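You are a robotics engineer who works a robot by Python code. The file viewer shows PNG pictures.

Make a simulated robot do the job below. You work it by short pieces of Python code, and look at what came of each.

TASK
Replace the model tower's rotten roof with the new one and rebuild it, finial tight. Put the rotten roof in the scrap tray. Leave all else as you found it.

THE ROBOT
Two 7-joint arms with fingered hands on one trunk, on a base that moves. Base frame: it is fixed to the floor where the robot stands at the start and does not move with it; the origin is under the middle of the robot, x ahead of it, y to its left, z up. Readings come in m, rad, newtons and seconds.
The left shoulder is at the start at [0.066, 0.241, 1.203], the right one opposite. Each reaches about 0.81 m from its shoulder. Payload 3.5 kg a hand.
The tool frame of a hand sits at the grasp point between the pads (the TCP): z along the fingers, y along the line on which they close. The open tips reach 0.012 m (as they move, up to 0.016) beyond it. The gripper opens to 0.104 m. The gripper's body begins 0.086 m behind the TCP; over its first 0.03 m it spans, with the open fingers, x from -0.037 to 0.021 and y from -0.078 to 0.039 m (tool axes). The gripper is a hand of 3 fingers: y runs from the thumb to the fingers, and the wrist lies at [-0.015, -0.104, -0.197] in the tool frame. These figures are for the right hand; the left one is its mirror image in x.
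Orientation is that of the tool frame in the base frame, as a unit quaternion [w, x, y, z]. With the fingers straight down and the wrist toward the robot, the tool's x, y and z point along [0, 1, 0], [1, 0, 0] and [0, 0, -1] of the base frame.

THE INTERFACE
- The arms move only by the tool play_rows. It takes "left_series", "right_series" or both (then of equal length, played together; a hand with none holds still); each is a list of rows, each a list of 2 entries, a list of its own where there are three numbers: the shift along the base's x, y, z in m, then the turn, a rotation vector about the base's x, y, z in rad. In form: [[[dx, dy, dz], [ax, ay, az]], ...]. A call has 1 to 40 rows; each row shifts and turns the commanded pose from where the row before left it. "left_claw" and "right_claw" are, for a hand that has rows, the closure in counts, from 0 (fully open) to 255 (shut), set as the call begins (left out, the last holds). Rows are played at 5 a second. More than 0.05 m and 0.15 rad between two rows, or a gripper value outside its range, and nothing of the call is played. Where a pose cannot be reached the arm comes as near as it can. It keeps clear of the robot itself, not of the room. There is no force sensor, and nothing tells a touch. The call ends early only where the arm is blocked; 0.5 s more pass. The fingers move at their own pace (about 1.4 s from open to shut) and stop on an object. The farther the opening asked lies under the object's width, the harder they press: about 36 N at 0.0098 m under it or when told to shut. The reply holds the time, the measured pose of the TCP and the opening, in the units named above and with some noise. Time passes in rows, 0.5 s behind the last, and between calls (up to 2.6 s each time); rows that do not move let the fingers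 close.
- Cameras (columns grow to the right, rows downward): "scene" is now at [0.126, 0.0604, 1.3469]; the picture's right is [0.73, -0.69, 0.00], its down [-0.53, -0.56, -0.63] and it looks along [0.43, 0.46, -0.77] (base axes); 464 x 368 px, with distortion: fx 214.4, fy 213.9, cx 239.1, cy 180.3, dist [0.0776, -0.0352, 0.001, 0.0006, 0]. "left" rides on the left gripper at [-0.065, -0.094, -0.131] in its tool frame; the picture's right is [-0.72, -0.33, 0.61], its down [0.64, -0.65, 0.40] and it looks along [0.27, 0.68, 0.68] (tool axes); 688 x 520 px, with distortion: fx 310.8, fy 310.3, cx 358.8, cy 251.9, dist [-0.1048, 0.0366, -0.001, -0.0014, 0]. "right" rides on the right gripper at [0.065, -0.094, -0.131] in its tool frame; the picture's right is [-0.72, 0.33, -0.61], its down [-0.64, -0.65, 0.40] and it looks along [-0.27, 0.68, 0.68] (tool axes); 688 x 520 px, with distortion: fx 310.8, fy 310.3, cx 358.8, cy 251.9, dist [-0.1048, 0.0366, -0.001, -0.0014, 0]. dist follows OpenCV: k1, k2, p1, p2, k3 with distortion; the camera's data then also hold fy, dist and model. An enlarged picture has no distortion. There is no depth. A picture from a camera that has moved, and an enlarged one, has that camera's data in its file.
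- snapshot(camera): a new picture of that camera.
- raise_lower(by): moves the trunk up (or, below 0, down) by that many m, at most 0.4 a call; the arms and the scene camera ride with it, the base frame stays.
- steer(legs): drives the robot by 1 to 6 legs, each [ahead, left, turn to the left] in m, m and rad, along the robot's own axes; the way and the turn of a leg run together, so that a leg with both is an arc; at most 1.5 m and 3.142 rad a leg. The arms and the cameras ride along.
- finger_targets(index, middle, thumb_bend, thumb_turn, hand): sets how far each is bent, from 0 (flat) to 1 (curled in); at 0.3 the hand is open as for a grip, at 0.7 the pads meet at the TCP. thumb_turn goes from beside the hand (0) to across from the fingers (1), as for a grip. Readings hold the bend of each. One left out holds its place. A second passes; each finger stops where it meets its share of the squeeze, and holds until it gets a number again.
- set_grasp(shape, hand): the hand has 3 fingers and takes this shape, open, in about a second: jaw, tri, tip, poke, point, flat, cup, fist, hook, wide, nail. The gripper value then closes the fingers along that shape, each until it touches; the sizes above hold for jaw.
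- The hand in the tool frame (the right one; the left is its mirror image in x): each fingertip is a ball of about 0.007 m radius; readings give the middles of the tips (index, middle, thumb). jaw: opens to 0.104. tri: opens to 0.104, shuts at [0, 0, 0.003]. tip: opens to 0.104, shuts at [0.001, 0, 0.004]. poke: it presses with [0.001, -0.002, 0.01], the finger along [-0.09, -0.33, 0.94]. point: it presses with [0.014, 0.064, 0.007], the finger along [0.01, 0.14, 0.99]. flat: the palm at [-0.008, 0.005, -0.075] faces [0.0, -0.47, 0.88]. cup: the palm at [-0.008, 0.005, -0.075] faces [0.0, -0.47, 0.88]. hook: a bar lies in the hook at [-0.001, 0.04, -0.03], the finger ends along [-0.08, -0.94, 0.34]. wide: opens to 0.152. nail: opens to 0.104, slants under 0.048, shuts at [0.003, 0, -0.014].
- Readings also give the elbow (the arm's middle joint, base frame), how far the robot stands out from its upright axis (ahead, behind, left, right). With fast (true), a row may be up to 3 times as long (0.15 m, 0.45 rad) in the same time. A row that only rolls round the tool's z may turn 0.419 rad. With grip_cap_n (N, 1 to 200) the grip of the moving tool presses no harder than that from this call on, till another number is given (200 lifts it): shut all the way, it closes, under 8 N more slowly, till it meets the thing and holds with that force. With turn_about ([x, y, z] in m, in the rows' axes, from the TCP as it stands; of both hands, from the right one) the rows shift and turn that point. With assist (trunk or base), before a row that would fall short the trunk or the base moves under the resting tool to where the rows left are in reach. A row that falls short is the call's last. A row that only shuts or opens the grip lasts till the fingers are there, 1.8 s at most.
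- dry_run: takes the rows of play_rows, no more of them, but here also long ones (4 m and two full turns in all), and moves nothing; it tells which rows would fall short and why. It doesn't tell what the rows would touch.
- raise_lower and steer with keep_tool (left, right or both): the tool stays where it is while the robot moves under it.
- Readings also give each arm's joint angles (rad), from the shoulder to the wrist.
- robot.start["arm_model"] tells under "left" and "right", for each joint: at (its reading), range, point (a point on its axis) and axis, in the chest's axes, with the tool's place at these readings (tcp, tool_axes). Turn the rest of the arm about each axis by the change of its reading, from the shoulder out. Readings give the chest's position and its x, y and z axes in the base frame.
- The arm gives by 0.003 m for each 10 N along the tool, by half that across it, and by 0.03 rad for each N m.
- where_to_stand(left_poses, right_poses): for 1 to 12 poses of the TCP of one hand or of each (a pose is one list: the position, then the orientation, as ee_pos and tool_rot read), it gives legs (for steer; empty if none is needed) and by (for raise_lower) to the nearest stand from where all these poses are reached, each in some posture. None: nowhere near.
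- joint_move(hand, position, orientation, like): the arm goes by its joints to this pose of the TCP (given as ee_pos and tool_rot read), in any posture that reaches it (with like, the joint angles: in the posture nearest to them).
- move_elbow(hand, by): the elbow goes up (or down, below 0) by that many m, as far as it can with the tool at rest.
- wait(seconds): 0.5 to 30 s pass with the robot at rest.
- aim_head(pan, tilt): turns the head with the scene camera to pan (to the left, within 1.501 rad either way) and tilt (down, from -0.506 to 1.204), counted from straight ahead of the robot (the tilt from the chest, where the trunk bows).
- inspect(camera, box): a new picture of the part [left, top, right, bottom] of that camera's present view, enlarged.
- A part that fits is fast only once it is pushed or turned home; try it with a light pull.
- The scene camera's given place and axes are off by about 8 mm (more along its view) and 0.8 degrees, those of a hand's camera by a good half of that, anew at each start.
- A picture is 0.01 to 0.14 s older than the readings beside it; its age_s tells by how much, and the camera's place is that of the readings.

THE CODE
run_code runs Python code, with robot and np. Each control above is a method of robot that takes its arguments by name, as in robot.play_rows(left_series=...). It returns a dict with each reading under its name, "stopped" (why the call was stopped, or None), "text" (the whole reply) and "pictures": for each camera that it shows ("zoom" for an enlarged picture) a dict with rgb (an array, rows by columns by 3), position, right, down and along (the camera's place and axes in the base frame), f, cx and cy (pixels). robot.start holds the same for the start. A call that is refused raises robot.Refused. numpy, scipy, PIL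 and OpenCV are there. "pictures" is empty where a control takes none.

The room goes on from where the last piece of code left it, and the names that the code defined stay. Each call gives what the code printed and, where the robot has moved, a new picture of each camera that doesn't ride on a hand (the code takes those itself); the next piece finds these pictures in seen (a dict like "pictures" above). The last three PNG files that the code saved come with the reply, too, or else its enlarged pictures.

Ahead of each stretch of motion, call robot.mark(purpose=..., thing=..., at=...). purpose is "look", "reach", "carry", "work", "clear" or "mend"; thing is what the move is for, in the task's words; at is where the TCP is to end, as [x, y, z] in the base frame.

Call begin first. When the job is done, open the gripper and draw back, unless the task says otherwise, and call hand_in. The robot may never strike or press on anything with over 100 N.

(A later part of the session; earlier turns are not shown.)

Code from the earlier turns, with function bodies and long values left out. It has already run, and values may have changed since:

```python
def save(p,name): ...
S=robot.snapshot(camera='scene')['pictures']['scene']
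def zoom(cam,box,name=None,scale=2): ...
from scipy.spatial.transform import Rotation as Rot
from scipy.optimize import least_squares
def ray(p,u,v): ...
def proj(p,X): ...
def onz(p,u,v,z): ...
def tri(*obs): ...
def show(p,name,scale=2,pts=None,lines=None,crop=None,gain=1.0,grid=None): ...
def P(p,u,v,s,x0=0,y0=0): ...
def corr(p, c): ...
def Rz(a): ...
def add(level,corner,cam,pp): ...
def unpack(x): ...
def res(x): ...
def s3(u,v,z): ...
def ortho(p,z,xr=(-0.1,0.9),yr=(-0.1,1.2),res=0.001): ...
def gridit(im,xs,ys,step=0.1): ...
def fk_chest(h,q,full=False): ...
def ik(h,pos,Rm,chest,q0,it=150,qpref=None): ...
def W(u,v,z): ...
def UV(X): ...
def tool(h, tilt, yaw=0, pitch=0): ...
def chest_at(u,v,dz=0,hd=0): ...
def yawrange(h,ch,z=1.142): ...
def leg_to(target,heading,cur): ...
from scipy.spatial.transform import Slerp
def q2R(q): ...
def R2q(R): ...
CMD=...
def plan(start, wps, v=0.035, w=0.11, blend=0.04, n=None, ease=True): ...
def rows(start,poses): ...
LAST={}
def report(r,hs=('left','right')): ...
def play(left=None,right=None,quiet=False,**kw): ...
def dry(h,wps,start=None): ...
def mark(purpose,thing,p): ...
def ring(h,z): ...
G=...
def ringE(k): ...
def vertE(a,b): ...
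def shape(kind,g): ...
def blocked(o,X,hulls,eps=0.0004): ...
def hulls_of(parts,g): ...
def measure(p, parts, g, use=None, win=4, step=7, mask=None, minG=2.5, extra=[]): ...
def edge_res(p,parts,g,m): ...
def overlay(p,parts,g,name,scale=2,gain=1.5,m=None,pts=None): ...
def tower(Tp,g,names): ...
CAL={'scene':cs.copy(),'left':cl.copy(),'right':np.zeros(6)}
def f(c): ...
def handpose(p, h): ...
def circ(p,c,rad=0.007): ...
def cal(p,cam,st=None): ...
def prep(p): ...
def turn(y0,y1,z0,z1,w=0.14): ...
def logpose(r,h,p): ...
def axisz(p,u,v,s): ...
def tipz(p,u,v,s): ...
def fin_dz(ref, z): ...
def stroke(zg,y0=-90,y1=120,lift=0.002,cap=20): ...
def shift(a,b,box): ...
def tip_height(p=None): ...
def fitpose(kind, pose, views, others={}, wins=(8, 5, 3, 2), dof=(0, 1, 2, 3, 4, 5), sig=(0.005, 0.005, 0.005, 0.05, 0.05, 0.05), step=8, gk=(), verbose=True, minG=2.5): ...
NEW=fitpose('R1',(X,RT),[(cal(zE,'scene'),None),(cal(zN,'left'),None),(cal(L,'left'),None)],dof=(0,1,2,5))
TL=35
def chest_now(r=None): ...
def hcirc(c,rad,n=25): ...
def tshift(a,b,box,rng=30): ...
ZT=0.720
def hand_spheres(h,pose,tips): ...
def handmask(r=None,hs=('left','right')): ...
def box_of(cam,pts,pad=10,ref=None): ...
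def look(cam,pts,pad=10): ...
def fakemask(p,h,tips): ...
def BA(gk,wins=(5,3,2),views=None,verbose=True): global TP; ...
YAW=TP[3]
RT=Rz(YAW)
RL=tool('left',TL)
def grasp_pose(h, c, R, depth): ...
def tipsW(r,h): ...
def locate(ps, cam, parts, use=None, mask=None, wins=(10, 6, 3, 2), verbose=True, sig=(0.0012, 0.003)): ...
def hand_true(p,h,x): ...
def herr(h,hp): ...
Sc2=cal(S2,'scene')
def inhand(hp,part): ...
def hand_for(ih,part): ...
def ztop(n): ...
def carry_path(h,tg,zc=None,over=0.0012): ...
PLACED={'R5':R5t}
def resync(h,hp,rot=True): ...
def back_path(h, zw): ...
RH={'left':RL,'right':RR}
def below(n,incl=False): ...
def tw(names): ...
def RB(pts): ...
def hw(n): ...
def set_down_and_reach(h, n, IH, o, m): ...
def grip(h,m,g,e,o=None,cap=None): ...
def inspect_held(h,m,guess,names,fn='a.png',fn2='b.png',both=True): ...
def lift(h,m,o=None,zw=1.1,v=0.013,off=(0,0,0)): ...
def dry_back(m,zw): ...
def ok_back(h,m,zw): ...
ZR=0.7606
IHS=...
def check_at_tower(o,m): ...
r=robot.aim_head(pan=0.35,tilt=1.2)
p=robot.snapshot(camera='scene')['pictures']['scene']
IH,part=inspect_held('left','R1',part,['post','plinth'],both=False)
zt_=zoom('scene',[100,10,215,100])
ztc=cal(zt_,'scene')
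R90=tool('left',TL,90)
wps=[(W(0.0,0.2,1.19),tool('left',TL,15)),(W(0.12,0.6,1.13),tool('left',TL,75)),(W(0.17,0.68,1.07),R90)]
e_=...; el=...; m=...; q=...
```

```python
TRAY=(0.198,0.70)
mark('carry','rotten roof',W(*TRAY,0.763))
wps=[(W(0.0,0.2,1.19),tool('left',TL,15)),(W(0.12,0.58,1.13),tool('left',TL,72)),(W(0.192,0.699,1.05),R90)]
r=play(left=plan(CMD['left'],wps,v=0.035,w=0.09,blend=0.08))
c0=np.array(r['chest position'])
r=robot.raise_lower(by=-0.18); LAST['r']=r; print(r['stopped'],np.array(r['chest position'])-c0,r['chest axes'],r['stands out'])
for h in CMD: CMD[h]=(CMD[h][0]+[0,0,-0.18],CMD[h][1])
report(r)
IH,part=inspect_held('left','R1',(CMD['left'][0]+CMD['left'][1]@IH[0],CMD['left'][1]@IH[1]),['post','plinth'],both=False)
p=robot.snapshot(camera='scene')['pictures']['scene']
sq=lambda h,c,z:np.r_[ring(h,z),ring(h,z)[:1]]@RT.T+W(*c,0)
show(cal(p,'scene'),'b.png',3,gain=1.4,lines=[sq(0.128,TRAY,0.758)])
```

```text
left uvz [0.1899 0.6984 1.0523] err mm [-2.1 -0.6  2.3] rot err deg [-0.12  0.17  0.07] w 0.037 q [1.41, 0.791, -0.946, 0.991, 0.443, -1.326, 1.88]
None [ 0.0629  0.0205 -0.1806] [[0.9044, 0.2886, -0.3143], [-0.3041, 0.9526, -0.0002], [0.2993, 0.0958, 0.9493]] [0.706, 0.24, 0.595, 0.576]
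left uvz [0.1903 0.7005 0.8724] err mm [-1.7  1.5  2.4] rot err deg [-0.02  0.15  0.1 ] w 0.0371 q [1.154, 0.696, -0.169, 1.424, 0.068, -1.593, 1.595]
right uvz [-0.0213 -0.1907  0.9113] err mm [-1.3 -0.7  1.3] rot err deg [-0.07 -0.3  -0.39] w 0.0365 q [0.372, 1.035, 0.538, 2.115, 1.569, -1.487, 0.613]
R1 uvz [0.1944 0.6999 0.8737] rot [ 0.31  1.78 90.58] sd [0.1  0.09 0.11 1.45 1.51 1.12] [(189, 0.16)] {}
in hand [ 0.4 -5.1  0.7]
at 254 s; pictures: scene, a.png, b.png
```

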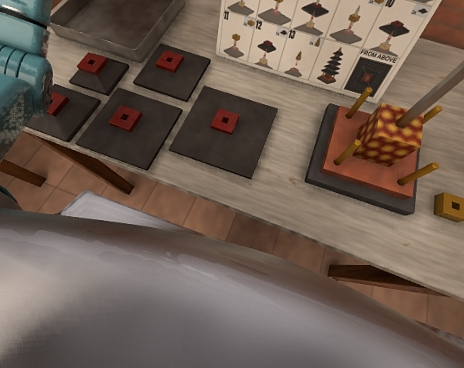

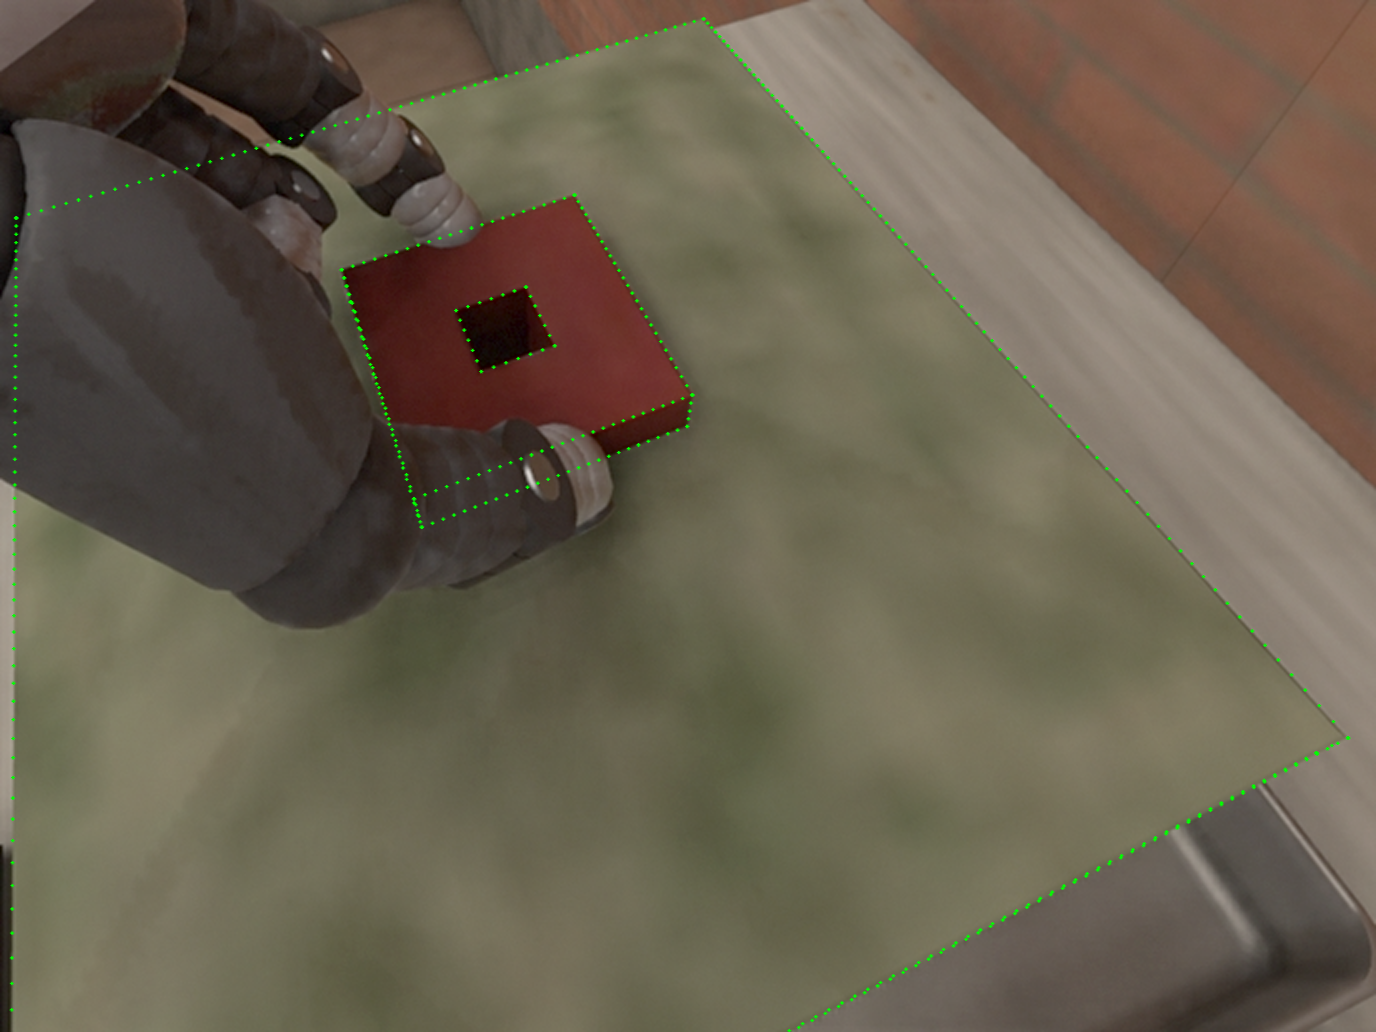

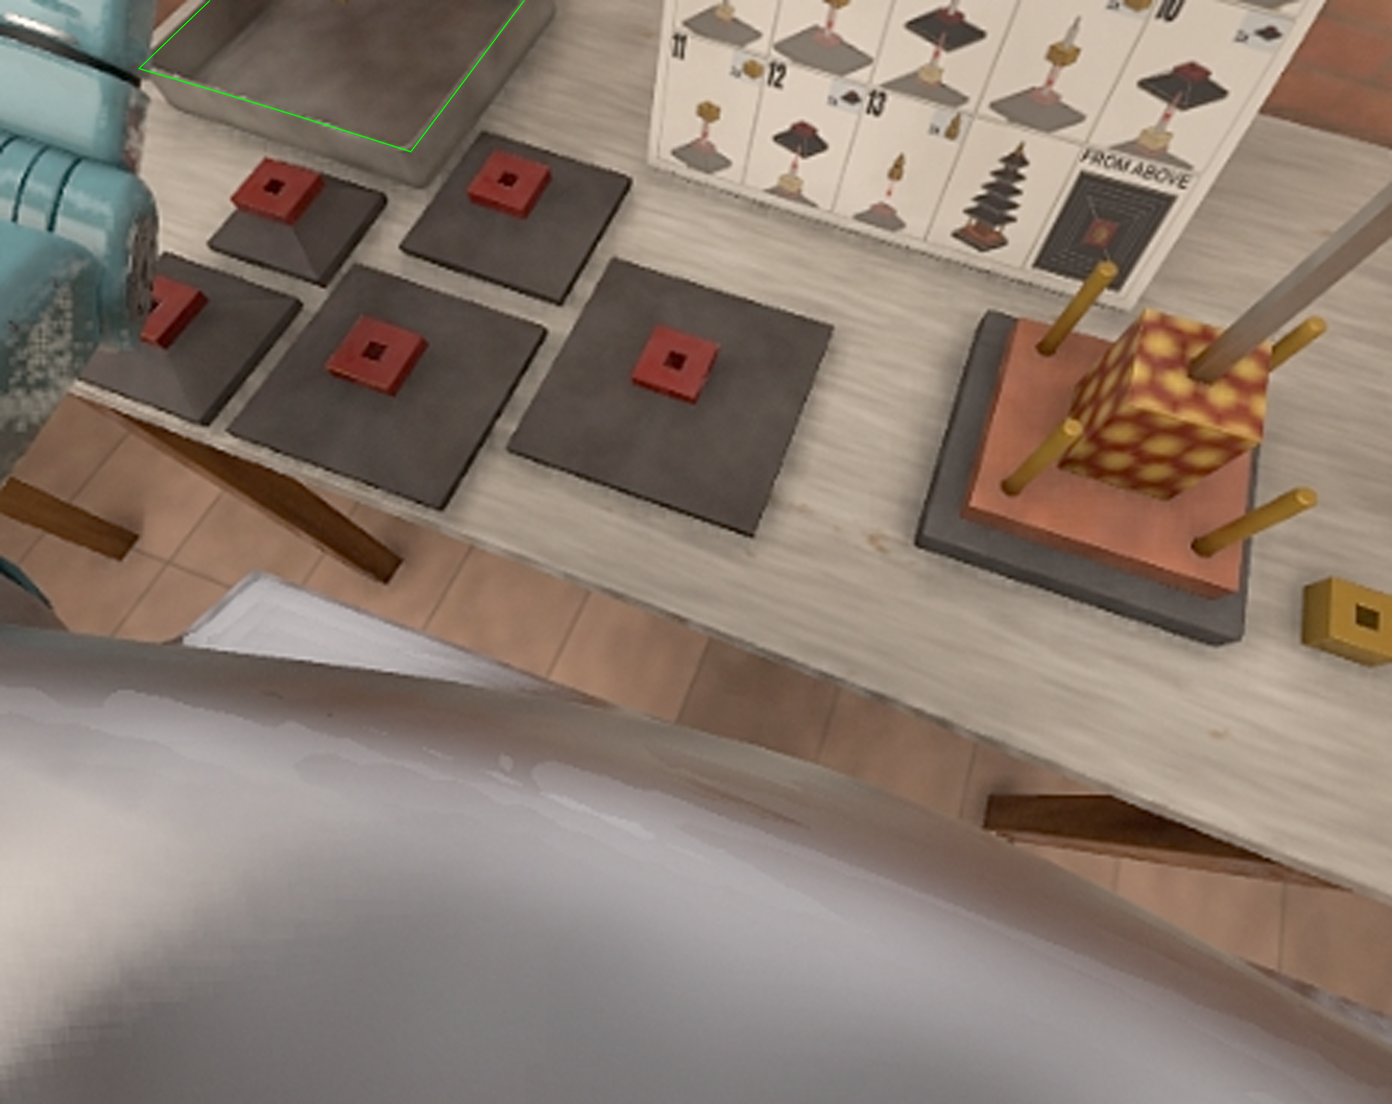

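```python
CMD['left']=(CMD['left'][0]+RT@[-0.001,0.0005,0.0015],CMD['left'][1])
r=LAST['r']; print(UV(r['left_elbow']),UV(r['right_elbow']))
qn=np.array(r['left_joint angles']); q,e_,m,el=ik('left',W(0.193,0.70,0.762),R90,chest_now(),qn,qpref=qn); print(q,e_,UV(el))
p_,R_,pts,_=fk_chest('left',q,True); print([np.round(UV(chest_now()[0]+chest_now()[1]@x),3) for x in pts])
dry('left',[(W(0.193,0.70,0.762),R90)])
```

```text
[-0.1756  0.5858  0.8858] [-0.3339 -0.3535  0.8797]
[ 0.9539  0.6541 -0.1687  1.3417  0.0121 -1.3576  1.7215] 3.849660572281439e-16 [-0.2015  0.5749  0.8404]
[array([-0.368,  0.328,  1.019]), array([-0.368,  0.395,  1.019]), array([-0.325,  0.45 ,  0.961]), array([-0.202,  0.575,  0.84 ]), array([-0.11 ,  0.594,  0.85 ]), array([0.068, 0.596, 0.915]), array([0.093, 0.629, 0.879])]
every row is in reach
left fingertips at the last pose, as now bent (base frame): [[0.365, 1.135, 0.759], [0.331, 1.093, 0.805], [0.382, 1.082, 0.761]]
at 254 s; pictures: scene
```

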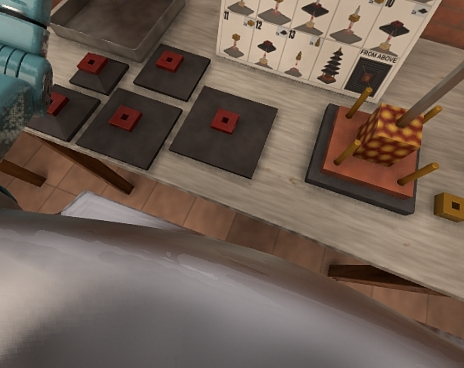

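```python
r=robot.move_elbow(hand='left',by=0.06); LAST['r']=r; print(r['stopped'],UV(r['left_elbow'])); report(r,('left',))
tg=(W(0.193,0.70,0.7625),R90)
ps=plan(CMD['left'],[(tg[0]+[0,0,0.012],R90)],v=0.025)+[(tg[0]+[0,0,d],R90) for d in (0.007,0.003,0,-0.001)]
r=play(left=ps); print(UV(r['left_elbow']))
IH2,part=inspect_held('left','R1',(W(0.198,0.70,0.7635),Rz(YAW+np.pi/2)),['post','plinth'],both=False)
show(robot.snapshot(camera='left')['pictures']['left'],'b.png',2,gain=1.4)
```

```text
None [-0.1962  0.6367  0.9425]
left uvz [0.1906 0.6991 0.8707] err mm [-0.4 -0.4 -0.8] rot err deg [-0.02  0.15  0.1 ] w 0.037 q [1.337, 0.97, -0.686, 1.421, 0.419, -1.513, 1.911]
left uvz [0.1938 0.702  0.764 ] err mm [0.8 2.  2.5] rot err deg [ 0.09 -0.12  0.04] w 0.037 q [1.15, 0.932, -0.726, 1.335, 0.332, -1.3, 2.056]
[-0.209   0.6251  0.9005]
R1 uvz [0.1991 0.7012 0.7649] rot [ 0.21  0.31 89.27] sd [0.11 0.11 0.13 1.79 1.68 1.28] [(192, 0.34)] {}
in hand [ 0.5 -5.   0.5]
at 257 s; pictures: scene, a.png, b.png
```

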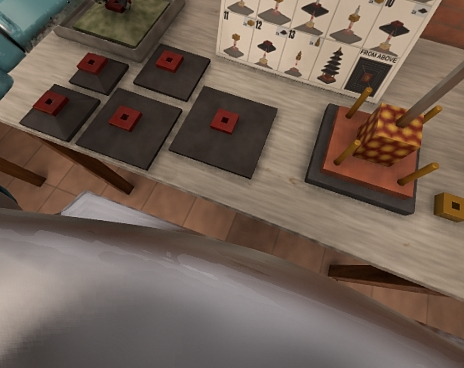

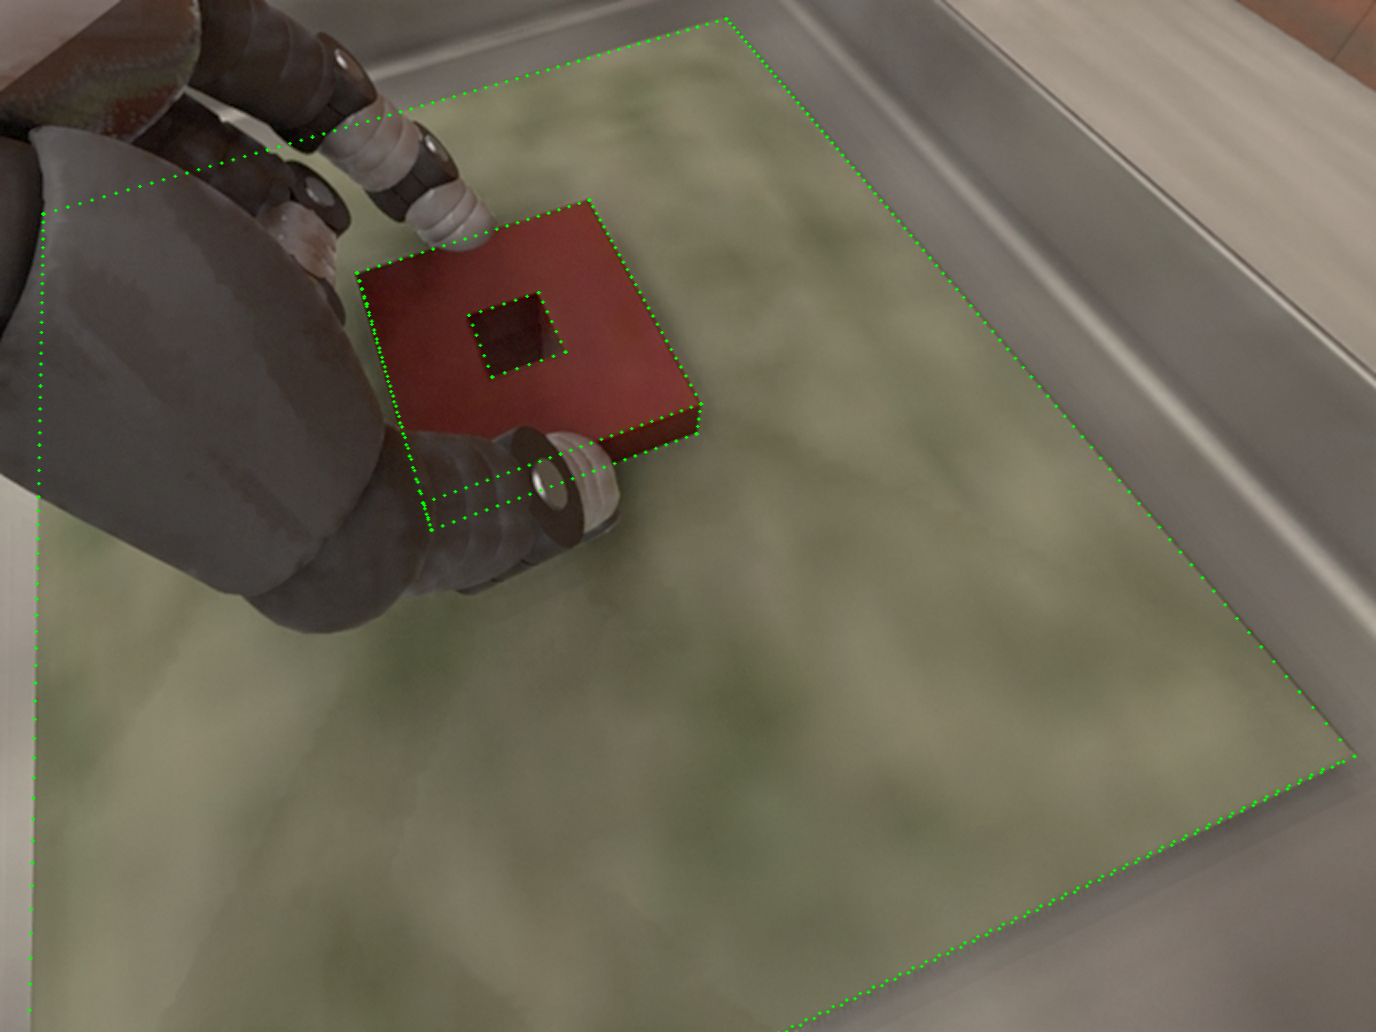

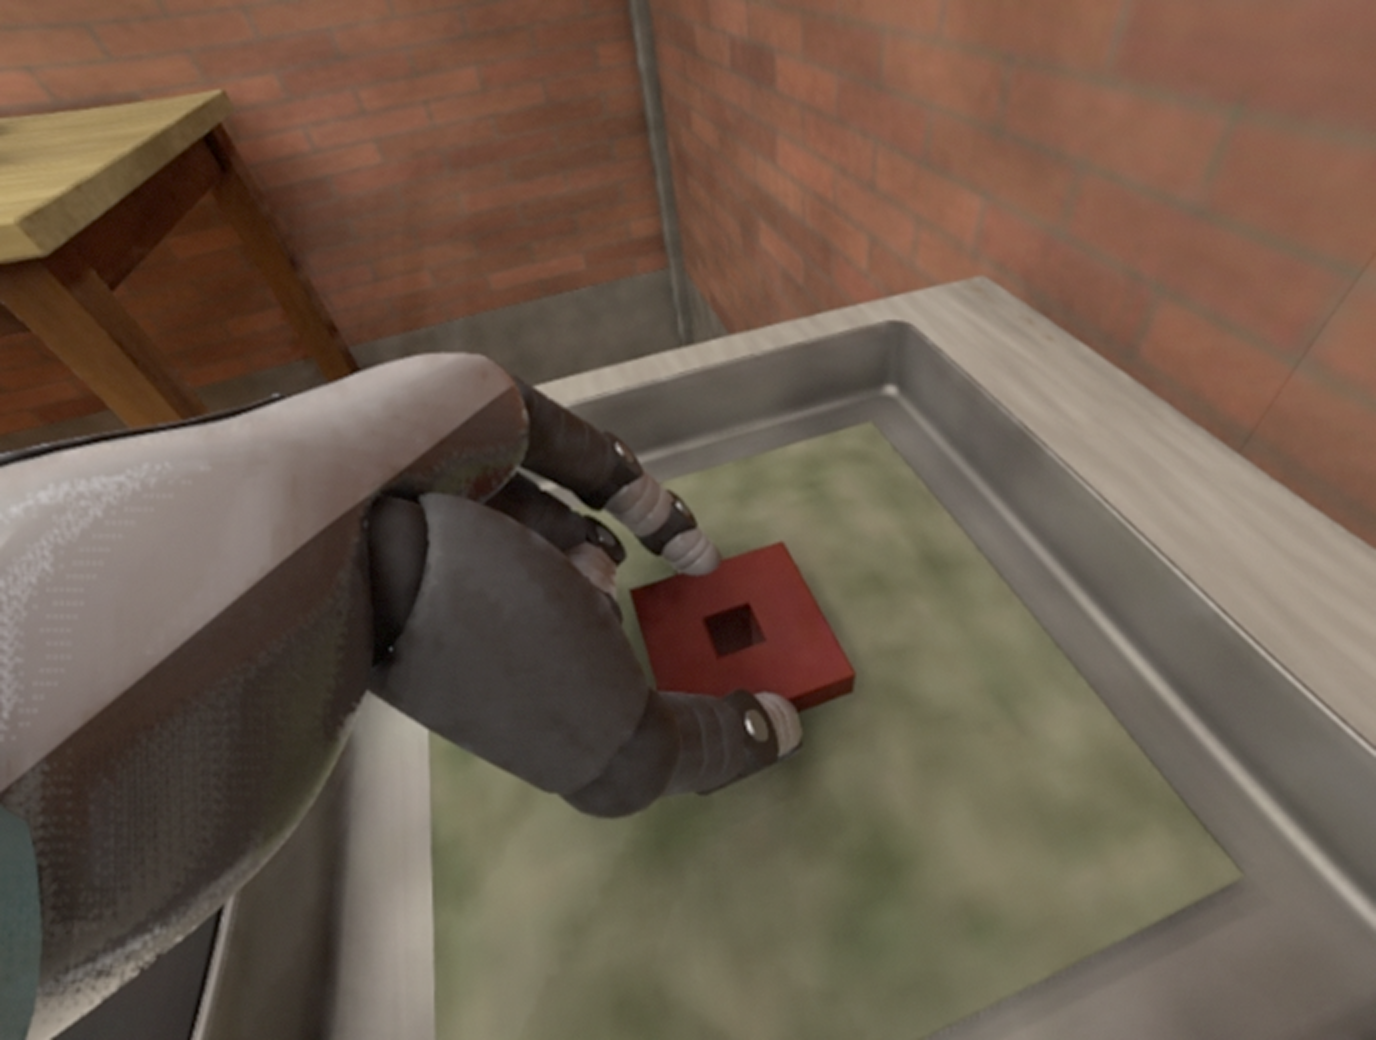

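```python
mark('clear','rotten roof',CMD['left'][0]+[0,0,0.21])
r=play(left=[CMD['left']],left_claw=92,quiet=True)
r=play(left=plan(CMD['left'],[(CMD['left'][0]+RT@[-0.006,0,0.03],R90)],v=0.015),quiet=True)
c0=np.array(r['chest position'])
r=robot.raise_lower(by=0.18); LAST['r']=r; print(r['stopped'],np.array(r['chest position']))
for h in CMD: CMD[h]=(CMD[h][0]+[0,0,0.18],CMD[h][1])
report(r)
r=robot.aim_head(pan=-0.1,tilt=0.72)
PLACED['R1']=(NEW[0]*[1,1,0]+[0,0,ZR],NEW[1])
g=grasp_pose('left',PLACED['R1'][0],RL,0.004)
wps=[(W(0.02,0.42,0.92),tool('left',TL,15)),(g[0]+RT@[0,0.012,0.04],RL),g]
dry('left',wps+[(g[0]+[0,0,0.2],RL),(W(0,0.2,1.19),RL),(W(0,0,1.19),RL),(W(0,0,0.88),RL)])
```

```text
None [-0.0823  0.3924  1.2058]
left uvz [0.1859 0.6993 0.9687] err mm [-1.1 -0.7 -2.8] rot err deg [-0.2   0.18 -0.07] w 0.0674 q [1.049, 0.518, -0.19, 0.963, -0.098, -1.239, 1.632]
right uvz [-0.0194 -0.1908  1.0894] err mm [ 0.6 -0.8 -0.6] rot err deg [ 0.25 -0.43 -0.16] w 0.0364 q [0.492, 1.131, 0.105, 1.897, 1.555, -1.323, 0.564]
every row is in reach
left fingertips at the last pose, as now bent (base frame): [[0.436, 0.392, 0.876], [0.383, 0.414, 0.913], [0.359, 0.368, 0.877]]
at 264 s; pictures: scene
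```

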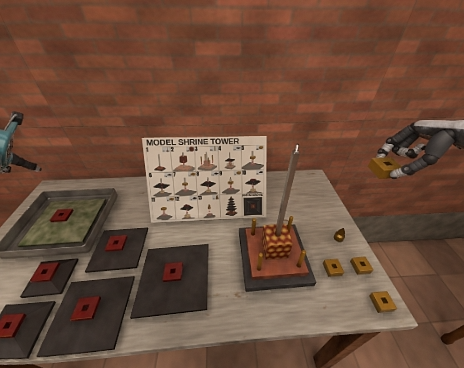

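```python
CMD['left']=(CMD['left'][0]+RT@[0.0003,0.0,-0.002],CMD['left'][1])
mark('reach','new roof',g[0])
wps=[(W(0.02,0.42,0.92),tool('left',TL,15)),(g[0]+RT@[0,0.012,0.04],RL),(g[0]+[0,0,0.002],RL)]
r=play(left=plan(CMD['left'],wps,v=0.035,blend=0.05))
def measure_on_table(h,n,depth,fn='a.png'):
    hm=handmask(); top=PLACED[n]; p=look(h,np.r_[ring(hw(n)+0.01,-0.04),ring(0.03,0.01)]@RT.T+top[0],4)
    part=fitpose(n,top,[(cal(p,h),hm)],wins=(16,10,5,3,2),sig=(.005,.005,.005,.01,.01,.1)); overlay(cal(p,h),{n:part},G,fn)
    hp=handpose(p,h); want=grasp_pose(h,part[0],RH[h],depth)
    d=want[0]-hp[0]; yaw=Rot.from_matrix(RT.T@part[1]).as_rotvec()[2]
    print('shift needed',np.round(1000*RT.T@d,2),'yaw',round(np.degrees(yaw),2)); return d,yaw
d,yaw=measure_on_table('left','R1',0.004)
```

```text
left uvz [-0.042   0.3002  0.7638] err mm [-2.3 -1.7  2.3] rot err deg [-0.03 -0.18  0.2 ] w 0.0674 q [0.162, 0.548, -0.433, 1.789, 0.702, -0.73, 0.606]
R1 uvz [-0.04    0.3007  0.7612] rot [ 0.08  0.15 -0.03] sd [0.1  0.11 0.14 1.84 1.64 1.24] [(182, 0.23)] {}
shift needed [ 1.24  2.57 -3.56] yaw -0.03
at 269 s; pictures: scene, a.png
```

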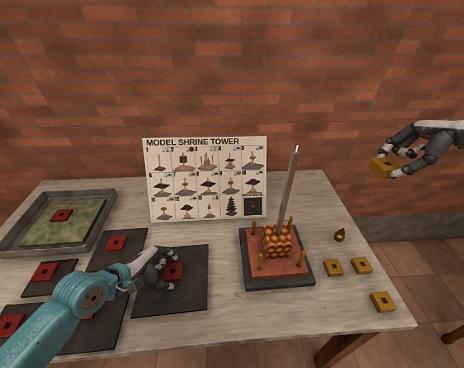

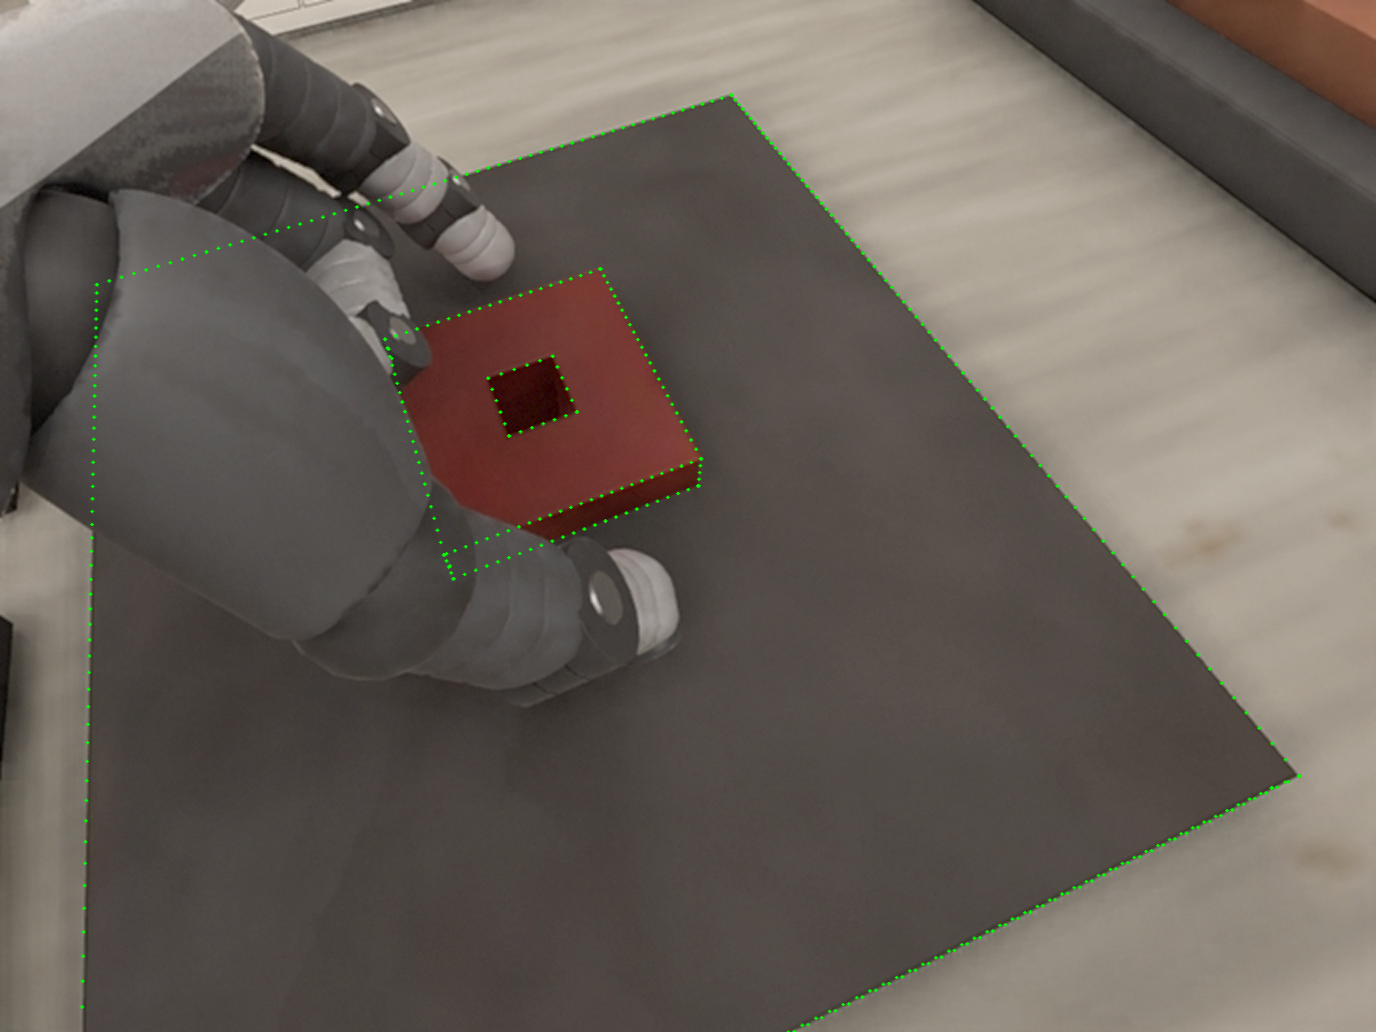

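```python
tg=(CMD['left'][0]+d,RL); r=play(left=[(CMD['left'][0]+0.6*d,RL),tg],quiet=True)
d,yaw=measure_on_table('left','R1',0.004)
if abs(d[2])<0.0016 and np.abs(d).max()<0.002:
    r=play(left=[tg],left_claw=255,grip_cap_n=25); print(r['left_fingertips'])
    mark('carry','new roof',W(0,0.002,ztop('R1')))
    r=play(left=plan(CMD['left'],[(tg[0]+[0,0,0.02],RL)],v=0.008)); print(r['left_fingertips'])
    IH,part=inspect_held('left','R1',(PLACED['R1'][0]+[0,0,0.02],RT),['post','plinth'],both=False)
```

```text
R1 uvz [-0.0396  0.3011  0.7609] rot [ 0.12 -0.03  0.  ] sd [0.1  0.12 0.14 1.83 1.61 1.29] [(188, 0.21)] {}
shift needed [-1.07 -0.8  -0.91] yaw 0.0
left uvz [-0.0383  0.3043  0.7617] err mm [ 0.2 -0.2  3.8] rot err deg [-0.01 -0.21  0.11] w 0.0368 q [0.169, 0.553, -0.436, 1.773, 0.717, -0.719, 0.59]
[[0.0012, 0.0266, 0.0039], [0.0091, -0.0037, -0.0577], [0.001, -0.029, 0.0028]]
left uvz [-0.0385  0.304   0.7806] err mm [-0.1 -0.4  2.7] rot err deg [0.1  0.01 0.04] w 0.0373 q [0.169, 0.569, -0.414, 1.841, 0.707, -0.78, 0.634]
[[-0.0011, 0.0268, 0.0041], [0.0091, -0.0037, -0.0577], [-0.0006, -0.0279, 0.0023]]
R1 uvz [-0.0381  0.3005  0.7809] rot [ 0.51 -0.39 -1.51] sd [0.1  0.11 0.12 1.63 1.52 1.22] [(184, 0.18)] {}
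in hand [-0.5 -3.5  0.2]
at 274 s; pictures: scene, a.png
```

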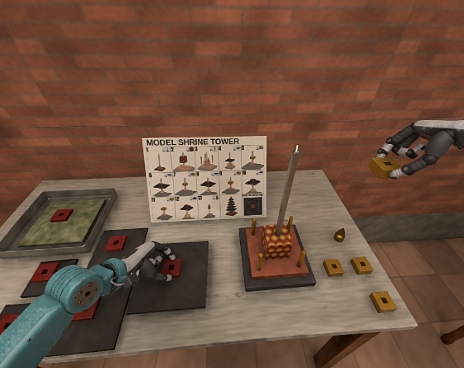

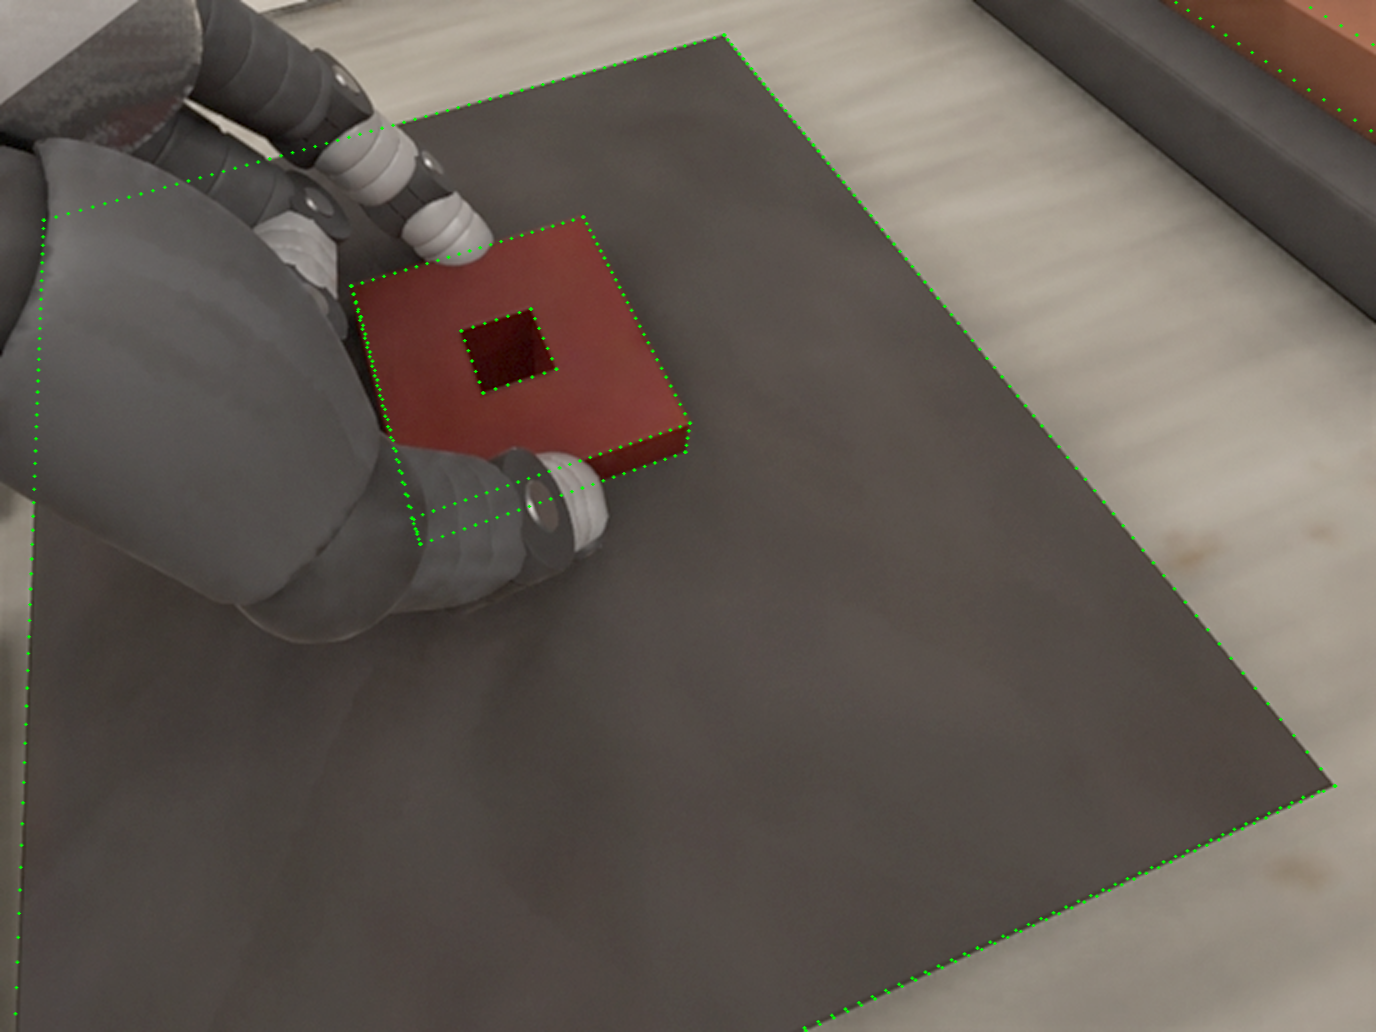

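```python
CMD['left']=(CMD['left'][0]+RT@[-0.0003,-0.0003,0.0018],CMD['left'][1])
def joint_fit(m,guess,names,cams=('scene','left','right'),wins=(14,8,5,3,2),save=True,extra_hold=None):
    hm=handmask(); P_=tw(names); zt=max([ztop(n) for n in names if n[0] in 'RS']+[0.80])
    pts=np.r_[ring(hw(m)+0.005,-0.04 if m[0]=='R' else -0.025),ring(0.03,0.005)]@RT.T+guess[0]
    V=[]
    for c in cams:
        ref=robot.snapshot(camera=c)['pictures'][c]
        top=zoom(c,box_of(c,np.r_[pts,RB(ring(0.012,min(1.10,guess[0][2]-0.05)))],4,ref)); V.append((c,top))
        b=box_of(c,RB(np.r_[ring(0.09,zt-0.04),ring(0.02,zt+0.05)]),4,ref)
        if b[2]-b[0]>30 and b[3]-b[1]>30: V.append((c,zoom(c,b)))
    for c,p in V: prep(p)
    x=np.zeros(6+6*len(cams)); ci={c:6+6*i for i,c in enumerate(cams)}
    mk=lambda x:(guess[0]+RT@x[:3],Rot.from_rotvec(RT@x[3:6]).as_matrix()@guess[1])
    cam=lambda c,p,x:corr(p,CAL[c]+x[ci[c]:ci[c]+6])
    sig=np.r_[[.004]*3,[.05]*3,np.concatenate([np.repeat((.0003,.0005) if c=='scene' else (.001,.002),3) for c in cams])]
    occ=[] if extra_hold is None else hulls_of(extra_hold,G)
    for win in wins:
        ms=[measure(cam(c,p,x),{**P_,m:mk(x)},G,win=(win if c!='scene' else min(win,8)),step=9,mask=hm,extra=occ) for c,p in V]
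        def f(x):
            parts={**P_,m:mk(x)}; R=[]
            for (c,p),mm in zip(V,ms):
                e=edge_res(cam(c,p,x),parts,G,mm)/max(0.6,win/4); R.append(0.5*np.sign(e)*np.sqrt(np.log1p(e*e)))
            return np.concatenate(R+[x/sig])
        s=least_squares(f,x,x_scale=0.001,max_nfev=10); x=s.x
    part=mk(x); sd=np.sqrt(np.diag(np.linalg.inv(s.jac.T@s.jac)))[:6]
    H=0.040 if m[0]=='R' else G['ts']; bot=part[0]-H*part[1][:,2]; rv=np.degrees(Rot.from_matrix(RT.T@part[1]).as_rotvec())
    print(m,'top',UV(part[0]),'hole bottom',UV(bot),'rot',np.round(rv,2),'sd',np.round(sd*1000,2))
    print('  fit',[(c,len(e),round(float(np.median(np.abs(e))),2)) for (c,p),mm in zip(V,ms) for e in [edge_res(cam(c,p,x),{**P_,m:part},G,mm)] if len(e)],{c:np.round(x[ci[c]:ci[c]+3]*1000,1).tolist() for c in cams})
    if save:
        done=set()
        for c,p in V:
            if c in done: continue
            done.add(c); overlay(cam(c,p,x),{**P_,m:part},G,{'scene':'a.png','left':'b.png','right':'c.png'}[c],2 if c=='scene' else 1.4)
    return part,UV(bot),np.radians(rv)
def held_guess(h,ih): return (CMD[h][0]+CMD[h][1]@ih[0],CMD[h][1]@ih[1])
IHn=(IH[0],RL.T@RT)
tg=hand_for(IHn,(W(0,0,1.186),RT))
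ps=plan(CMD['left'],[(W(-0.035,0.29,0.9),RL),(W(-0.01,0.24,1.19),RL),(tg[0]+[0,0,0.004],RL)],v=0.035,blend=0.09)+[(tg[0]+[0,0,0.002],RL),tg,tg,tg]
r=play(left=ps); print(r['left_fingertips'])
part,bot,rv=joint_fit('R1',held_guess('left',IHn),['post','plinth'],extra_hold={'S1':held_guess('right',IHS)})
```

```text
left uvz [-0.0017  0.0035  1.1846] err mm [-2.2  0.1 -1.2] rot err deg [ 0.08 -0.15  0.09] w 0.0373 q [1.632, -0.007, -1.038, 1.611, 0.86, -1.517, 1.627]
[[-0.0011, 0.0268, 0.0041], [0.0091, -0.0037, -0.0577], [-0.0005, -0.0283, 0.0034]]
R1 top [-0.0018 -0.0025  1.184 ] hole bottom [-0.0022 -0.0016  1.144 ] rot [ 1.24  0.53 -0.45] sd [0.15 0.14 0.2  1.   0.72 0.92]
  fit [('scene', 275, 0.19), ('scene', 227, 0.11), ('left', 174, 0.25), ('left', 2, 0.11), ('right', 272, 0.26), ('right', 246, 0.23)] {'scene': [-0.2, 0.1, -0.0], 'left': [1.7, 0.5, -0.1], 'right': [-0.2, 0.0, 1.0]}
at 279 s; pictures: scene, a.png, b.png, c.png
```

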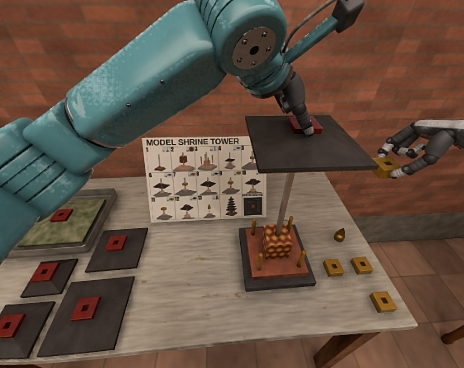

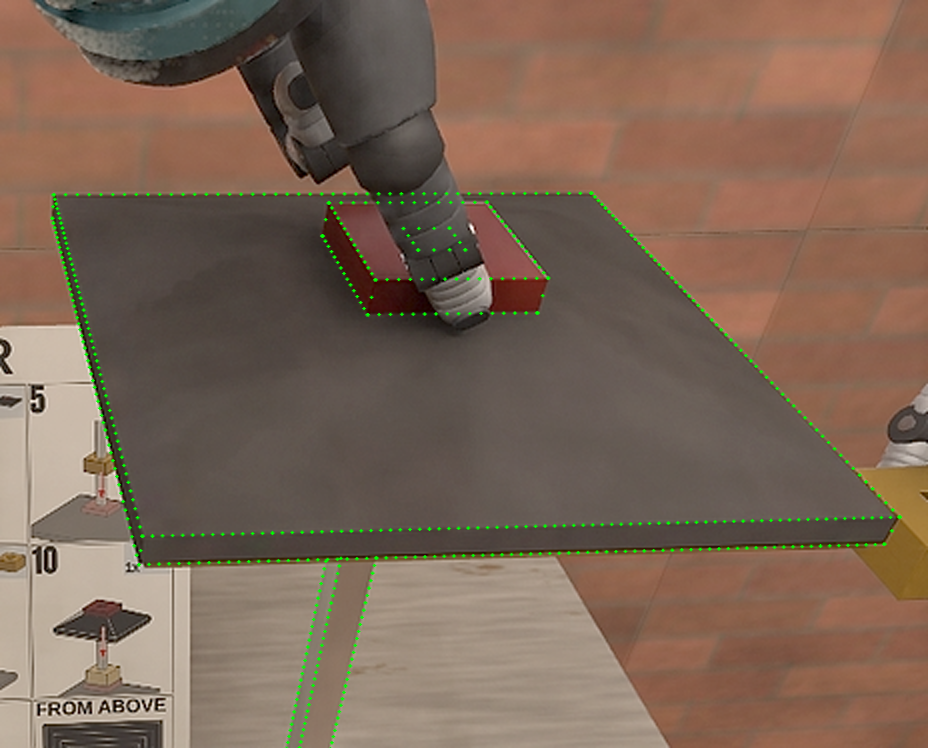

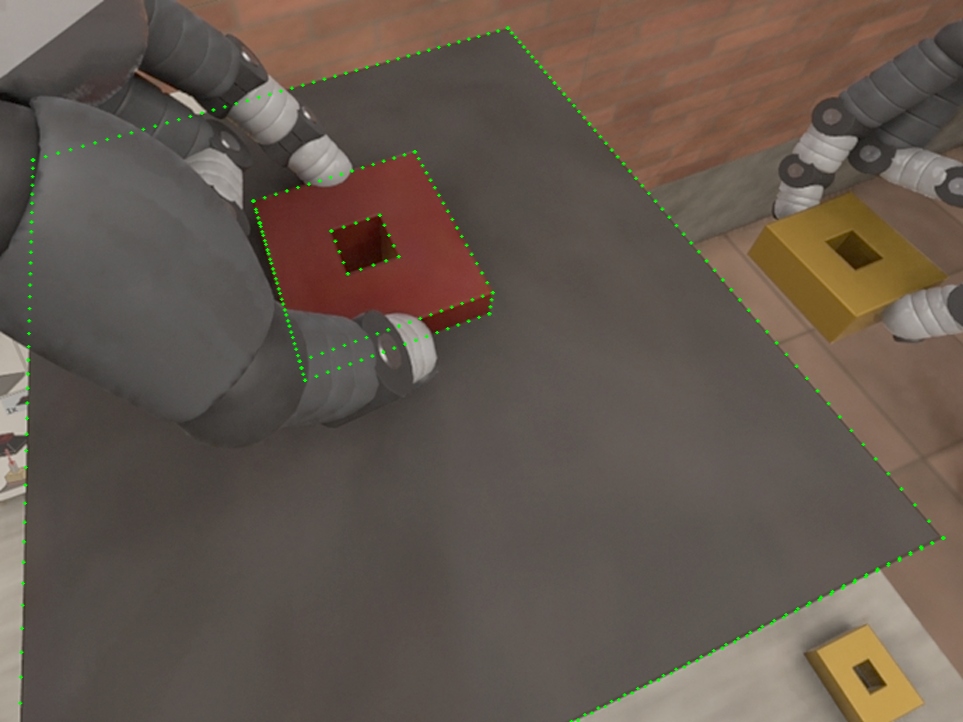

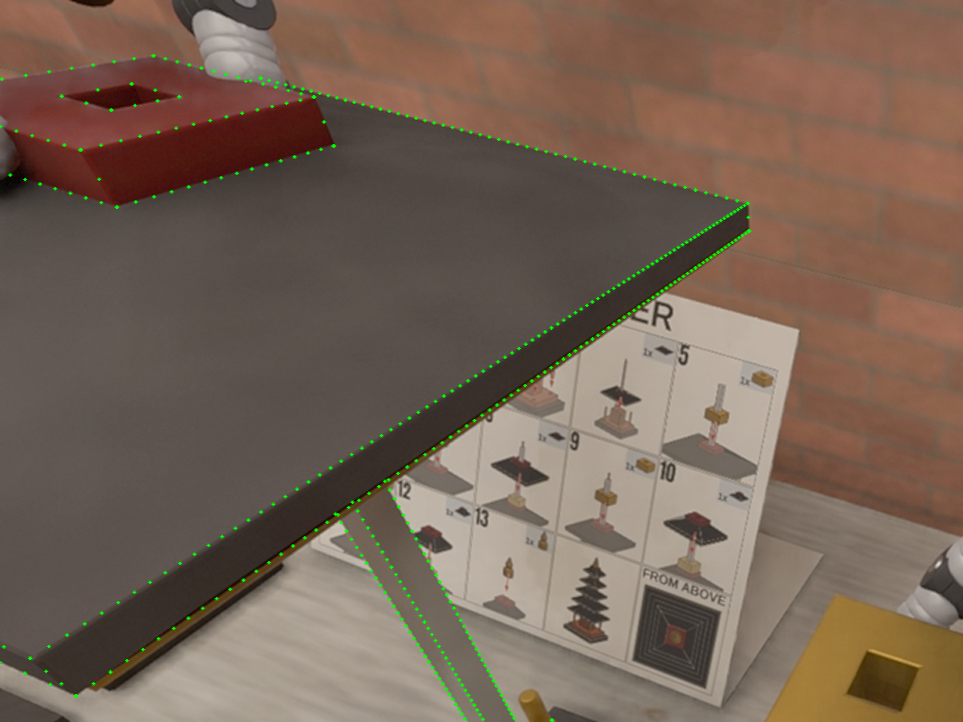

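```python
def corrected(h,part,bot,rv,zb,gain=1.0,rgain=0.8):
    # hand pose that puts the hole's bottom on the axis at height zb
    B=W(*bot); Rc=Rot.from_rotvec(-RT@rv*rgain).as_matrix(); p,R=CMD[h]
    Bn=W(bot[0]*(1-gain),bot[1]*(1-gain),zb)
    return (Bn+Rc@(p-B),Rc@R)
def descend(h,tg,v=0.006,first=2):
    # lateral and angular correction in the first rows, height eased over all
    p0,R0=CMD[h]; ps=plan((p0,R0),[(np.r_[p0[:2],tg[0][2]],R0)],v=v); sl=Slerp([0,1],Rot.from_matrix([R0,tg[1]])); out=[]
    for i,(p,_) in enumerate(ps):
        t=min(1,(i+1)/min(first,len(ps))); out.append((np.r_[p0[:2]+(tg[0][:2]-p0[:2])*t,p[2]],sl(t).as_matrix()))
    return out
tg=corrected('left',part,bot,rv,1.127,gain=0.85)
r=play(left=descend('left',tg,first=1)); print(r['left_fingertips'])
part,bot,rv=joint_fit('R1',(W(0,0,1.167),RT),['post','plinth'],extra_hold={'S1':held_guess('right',IHS)})
```

```text
left uvz [0.0015 0.0053 1.1673] err mm [-0.5 -0.3 -1.4] rot err deg [ 0.07 -0.01 -0.29] w 0.0373 q [1.581, 0.021, -1.056, 1.656, 0.822, -1.487, 1.641]
[[-0.0011, 0.0268, 0.0041], [0.0091, -0.0037, -0.0577], [-0.0005, -0.0283, 0.0034]]
R1 top [0.     0.0008 1.1672] hole bottom [-0.      0.0007  1.1272] rot [-0.11  0.11 -0.44] sd [0.14 0.13 0.19 1.05 0.79 0.93]
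  fit [('scene', 281, 0.19), ('scene', 228, 0.12), ('left', 173, 0.25), ('left', 2, 0.23), ('right', 318, 0.34), ('right', 247, 0.23)] {'scene': [-0.1, 0.1, 0.1], 'left': [0.7, 0.2, 1.2], 'right': [-0.2, -0.0, 1.0]}
at 280 s; pictures: scene, a.png, b.png, c.png
```

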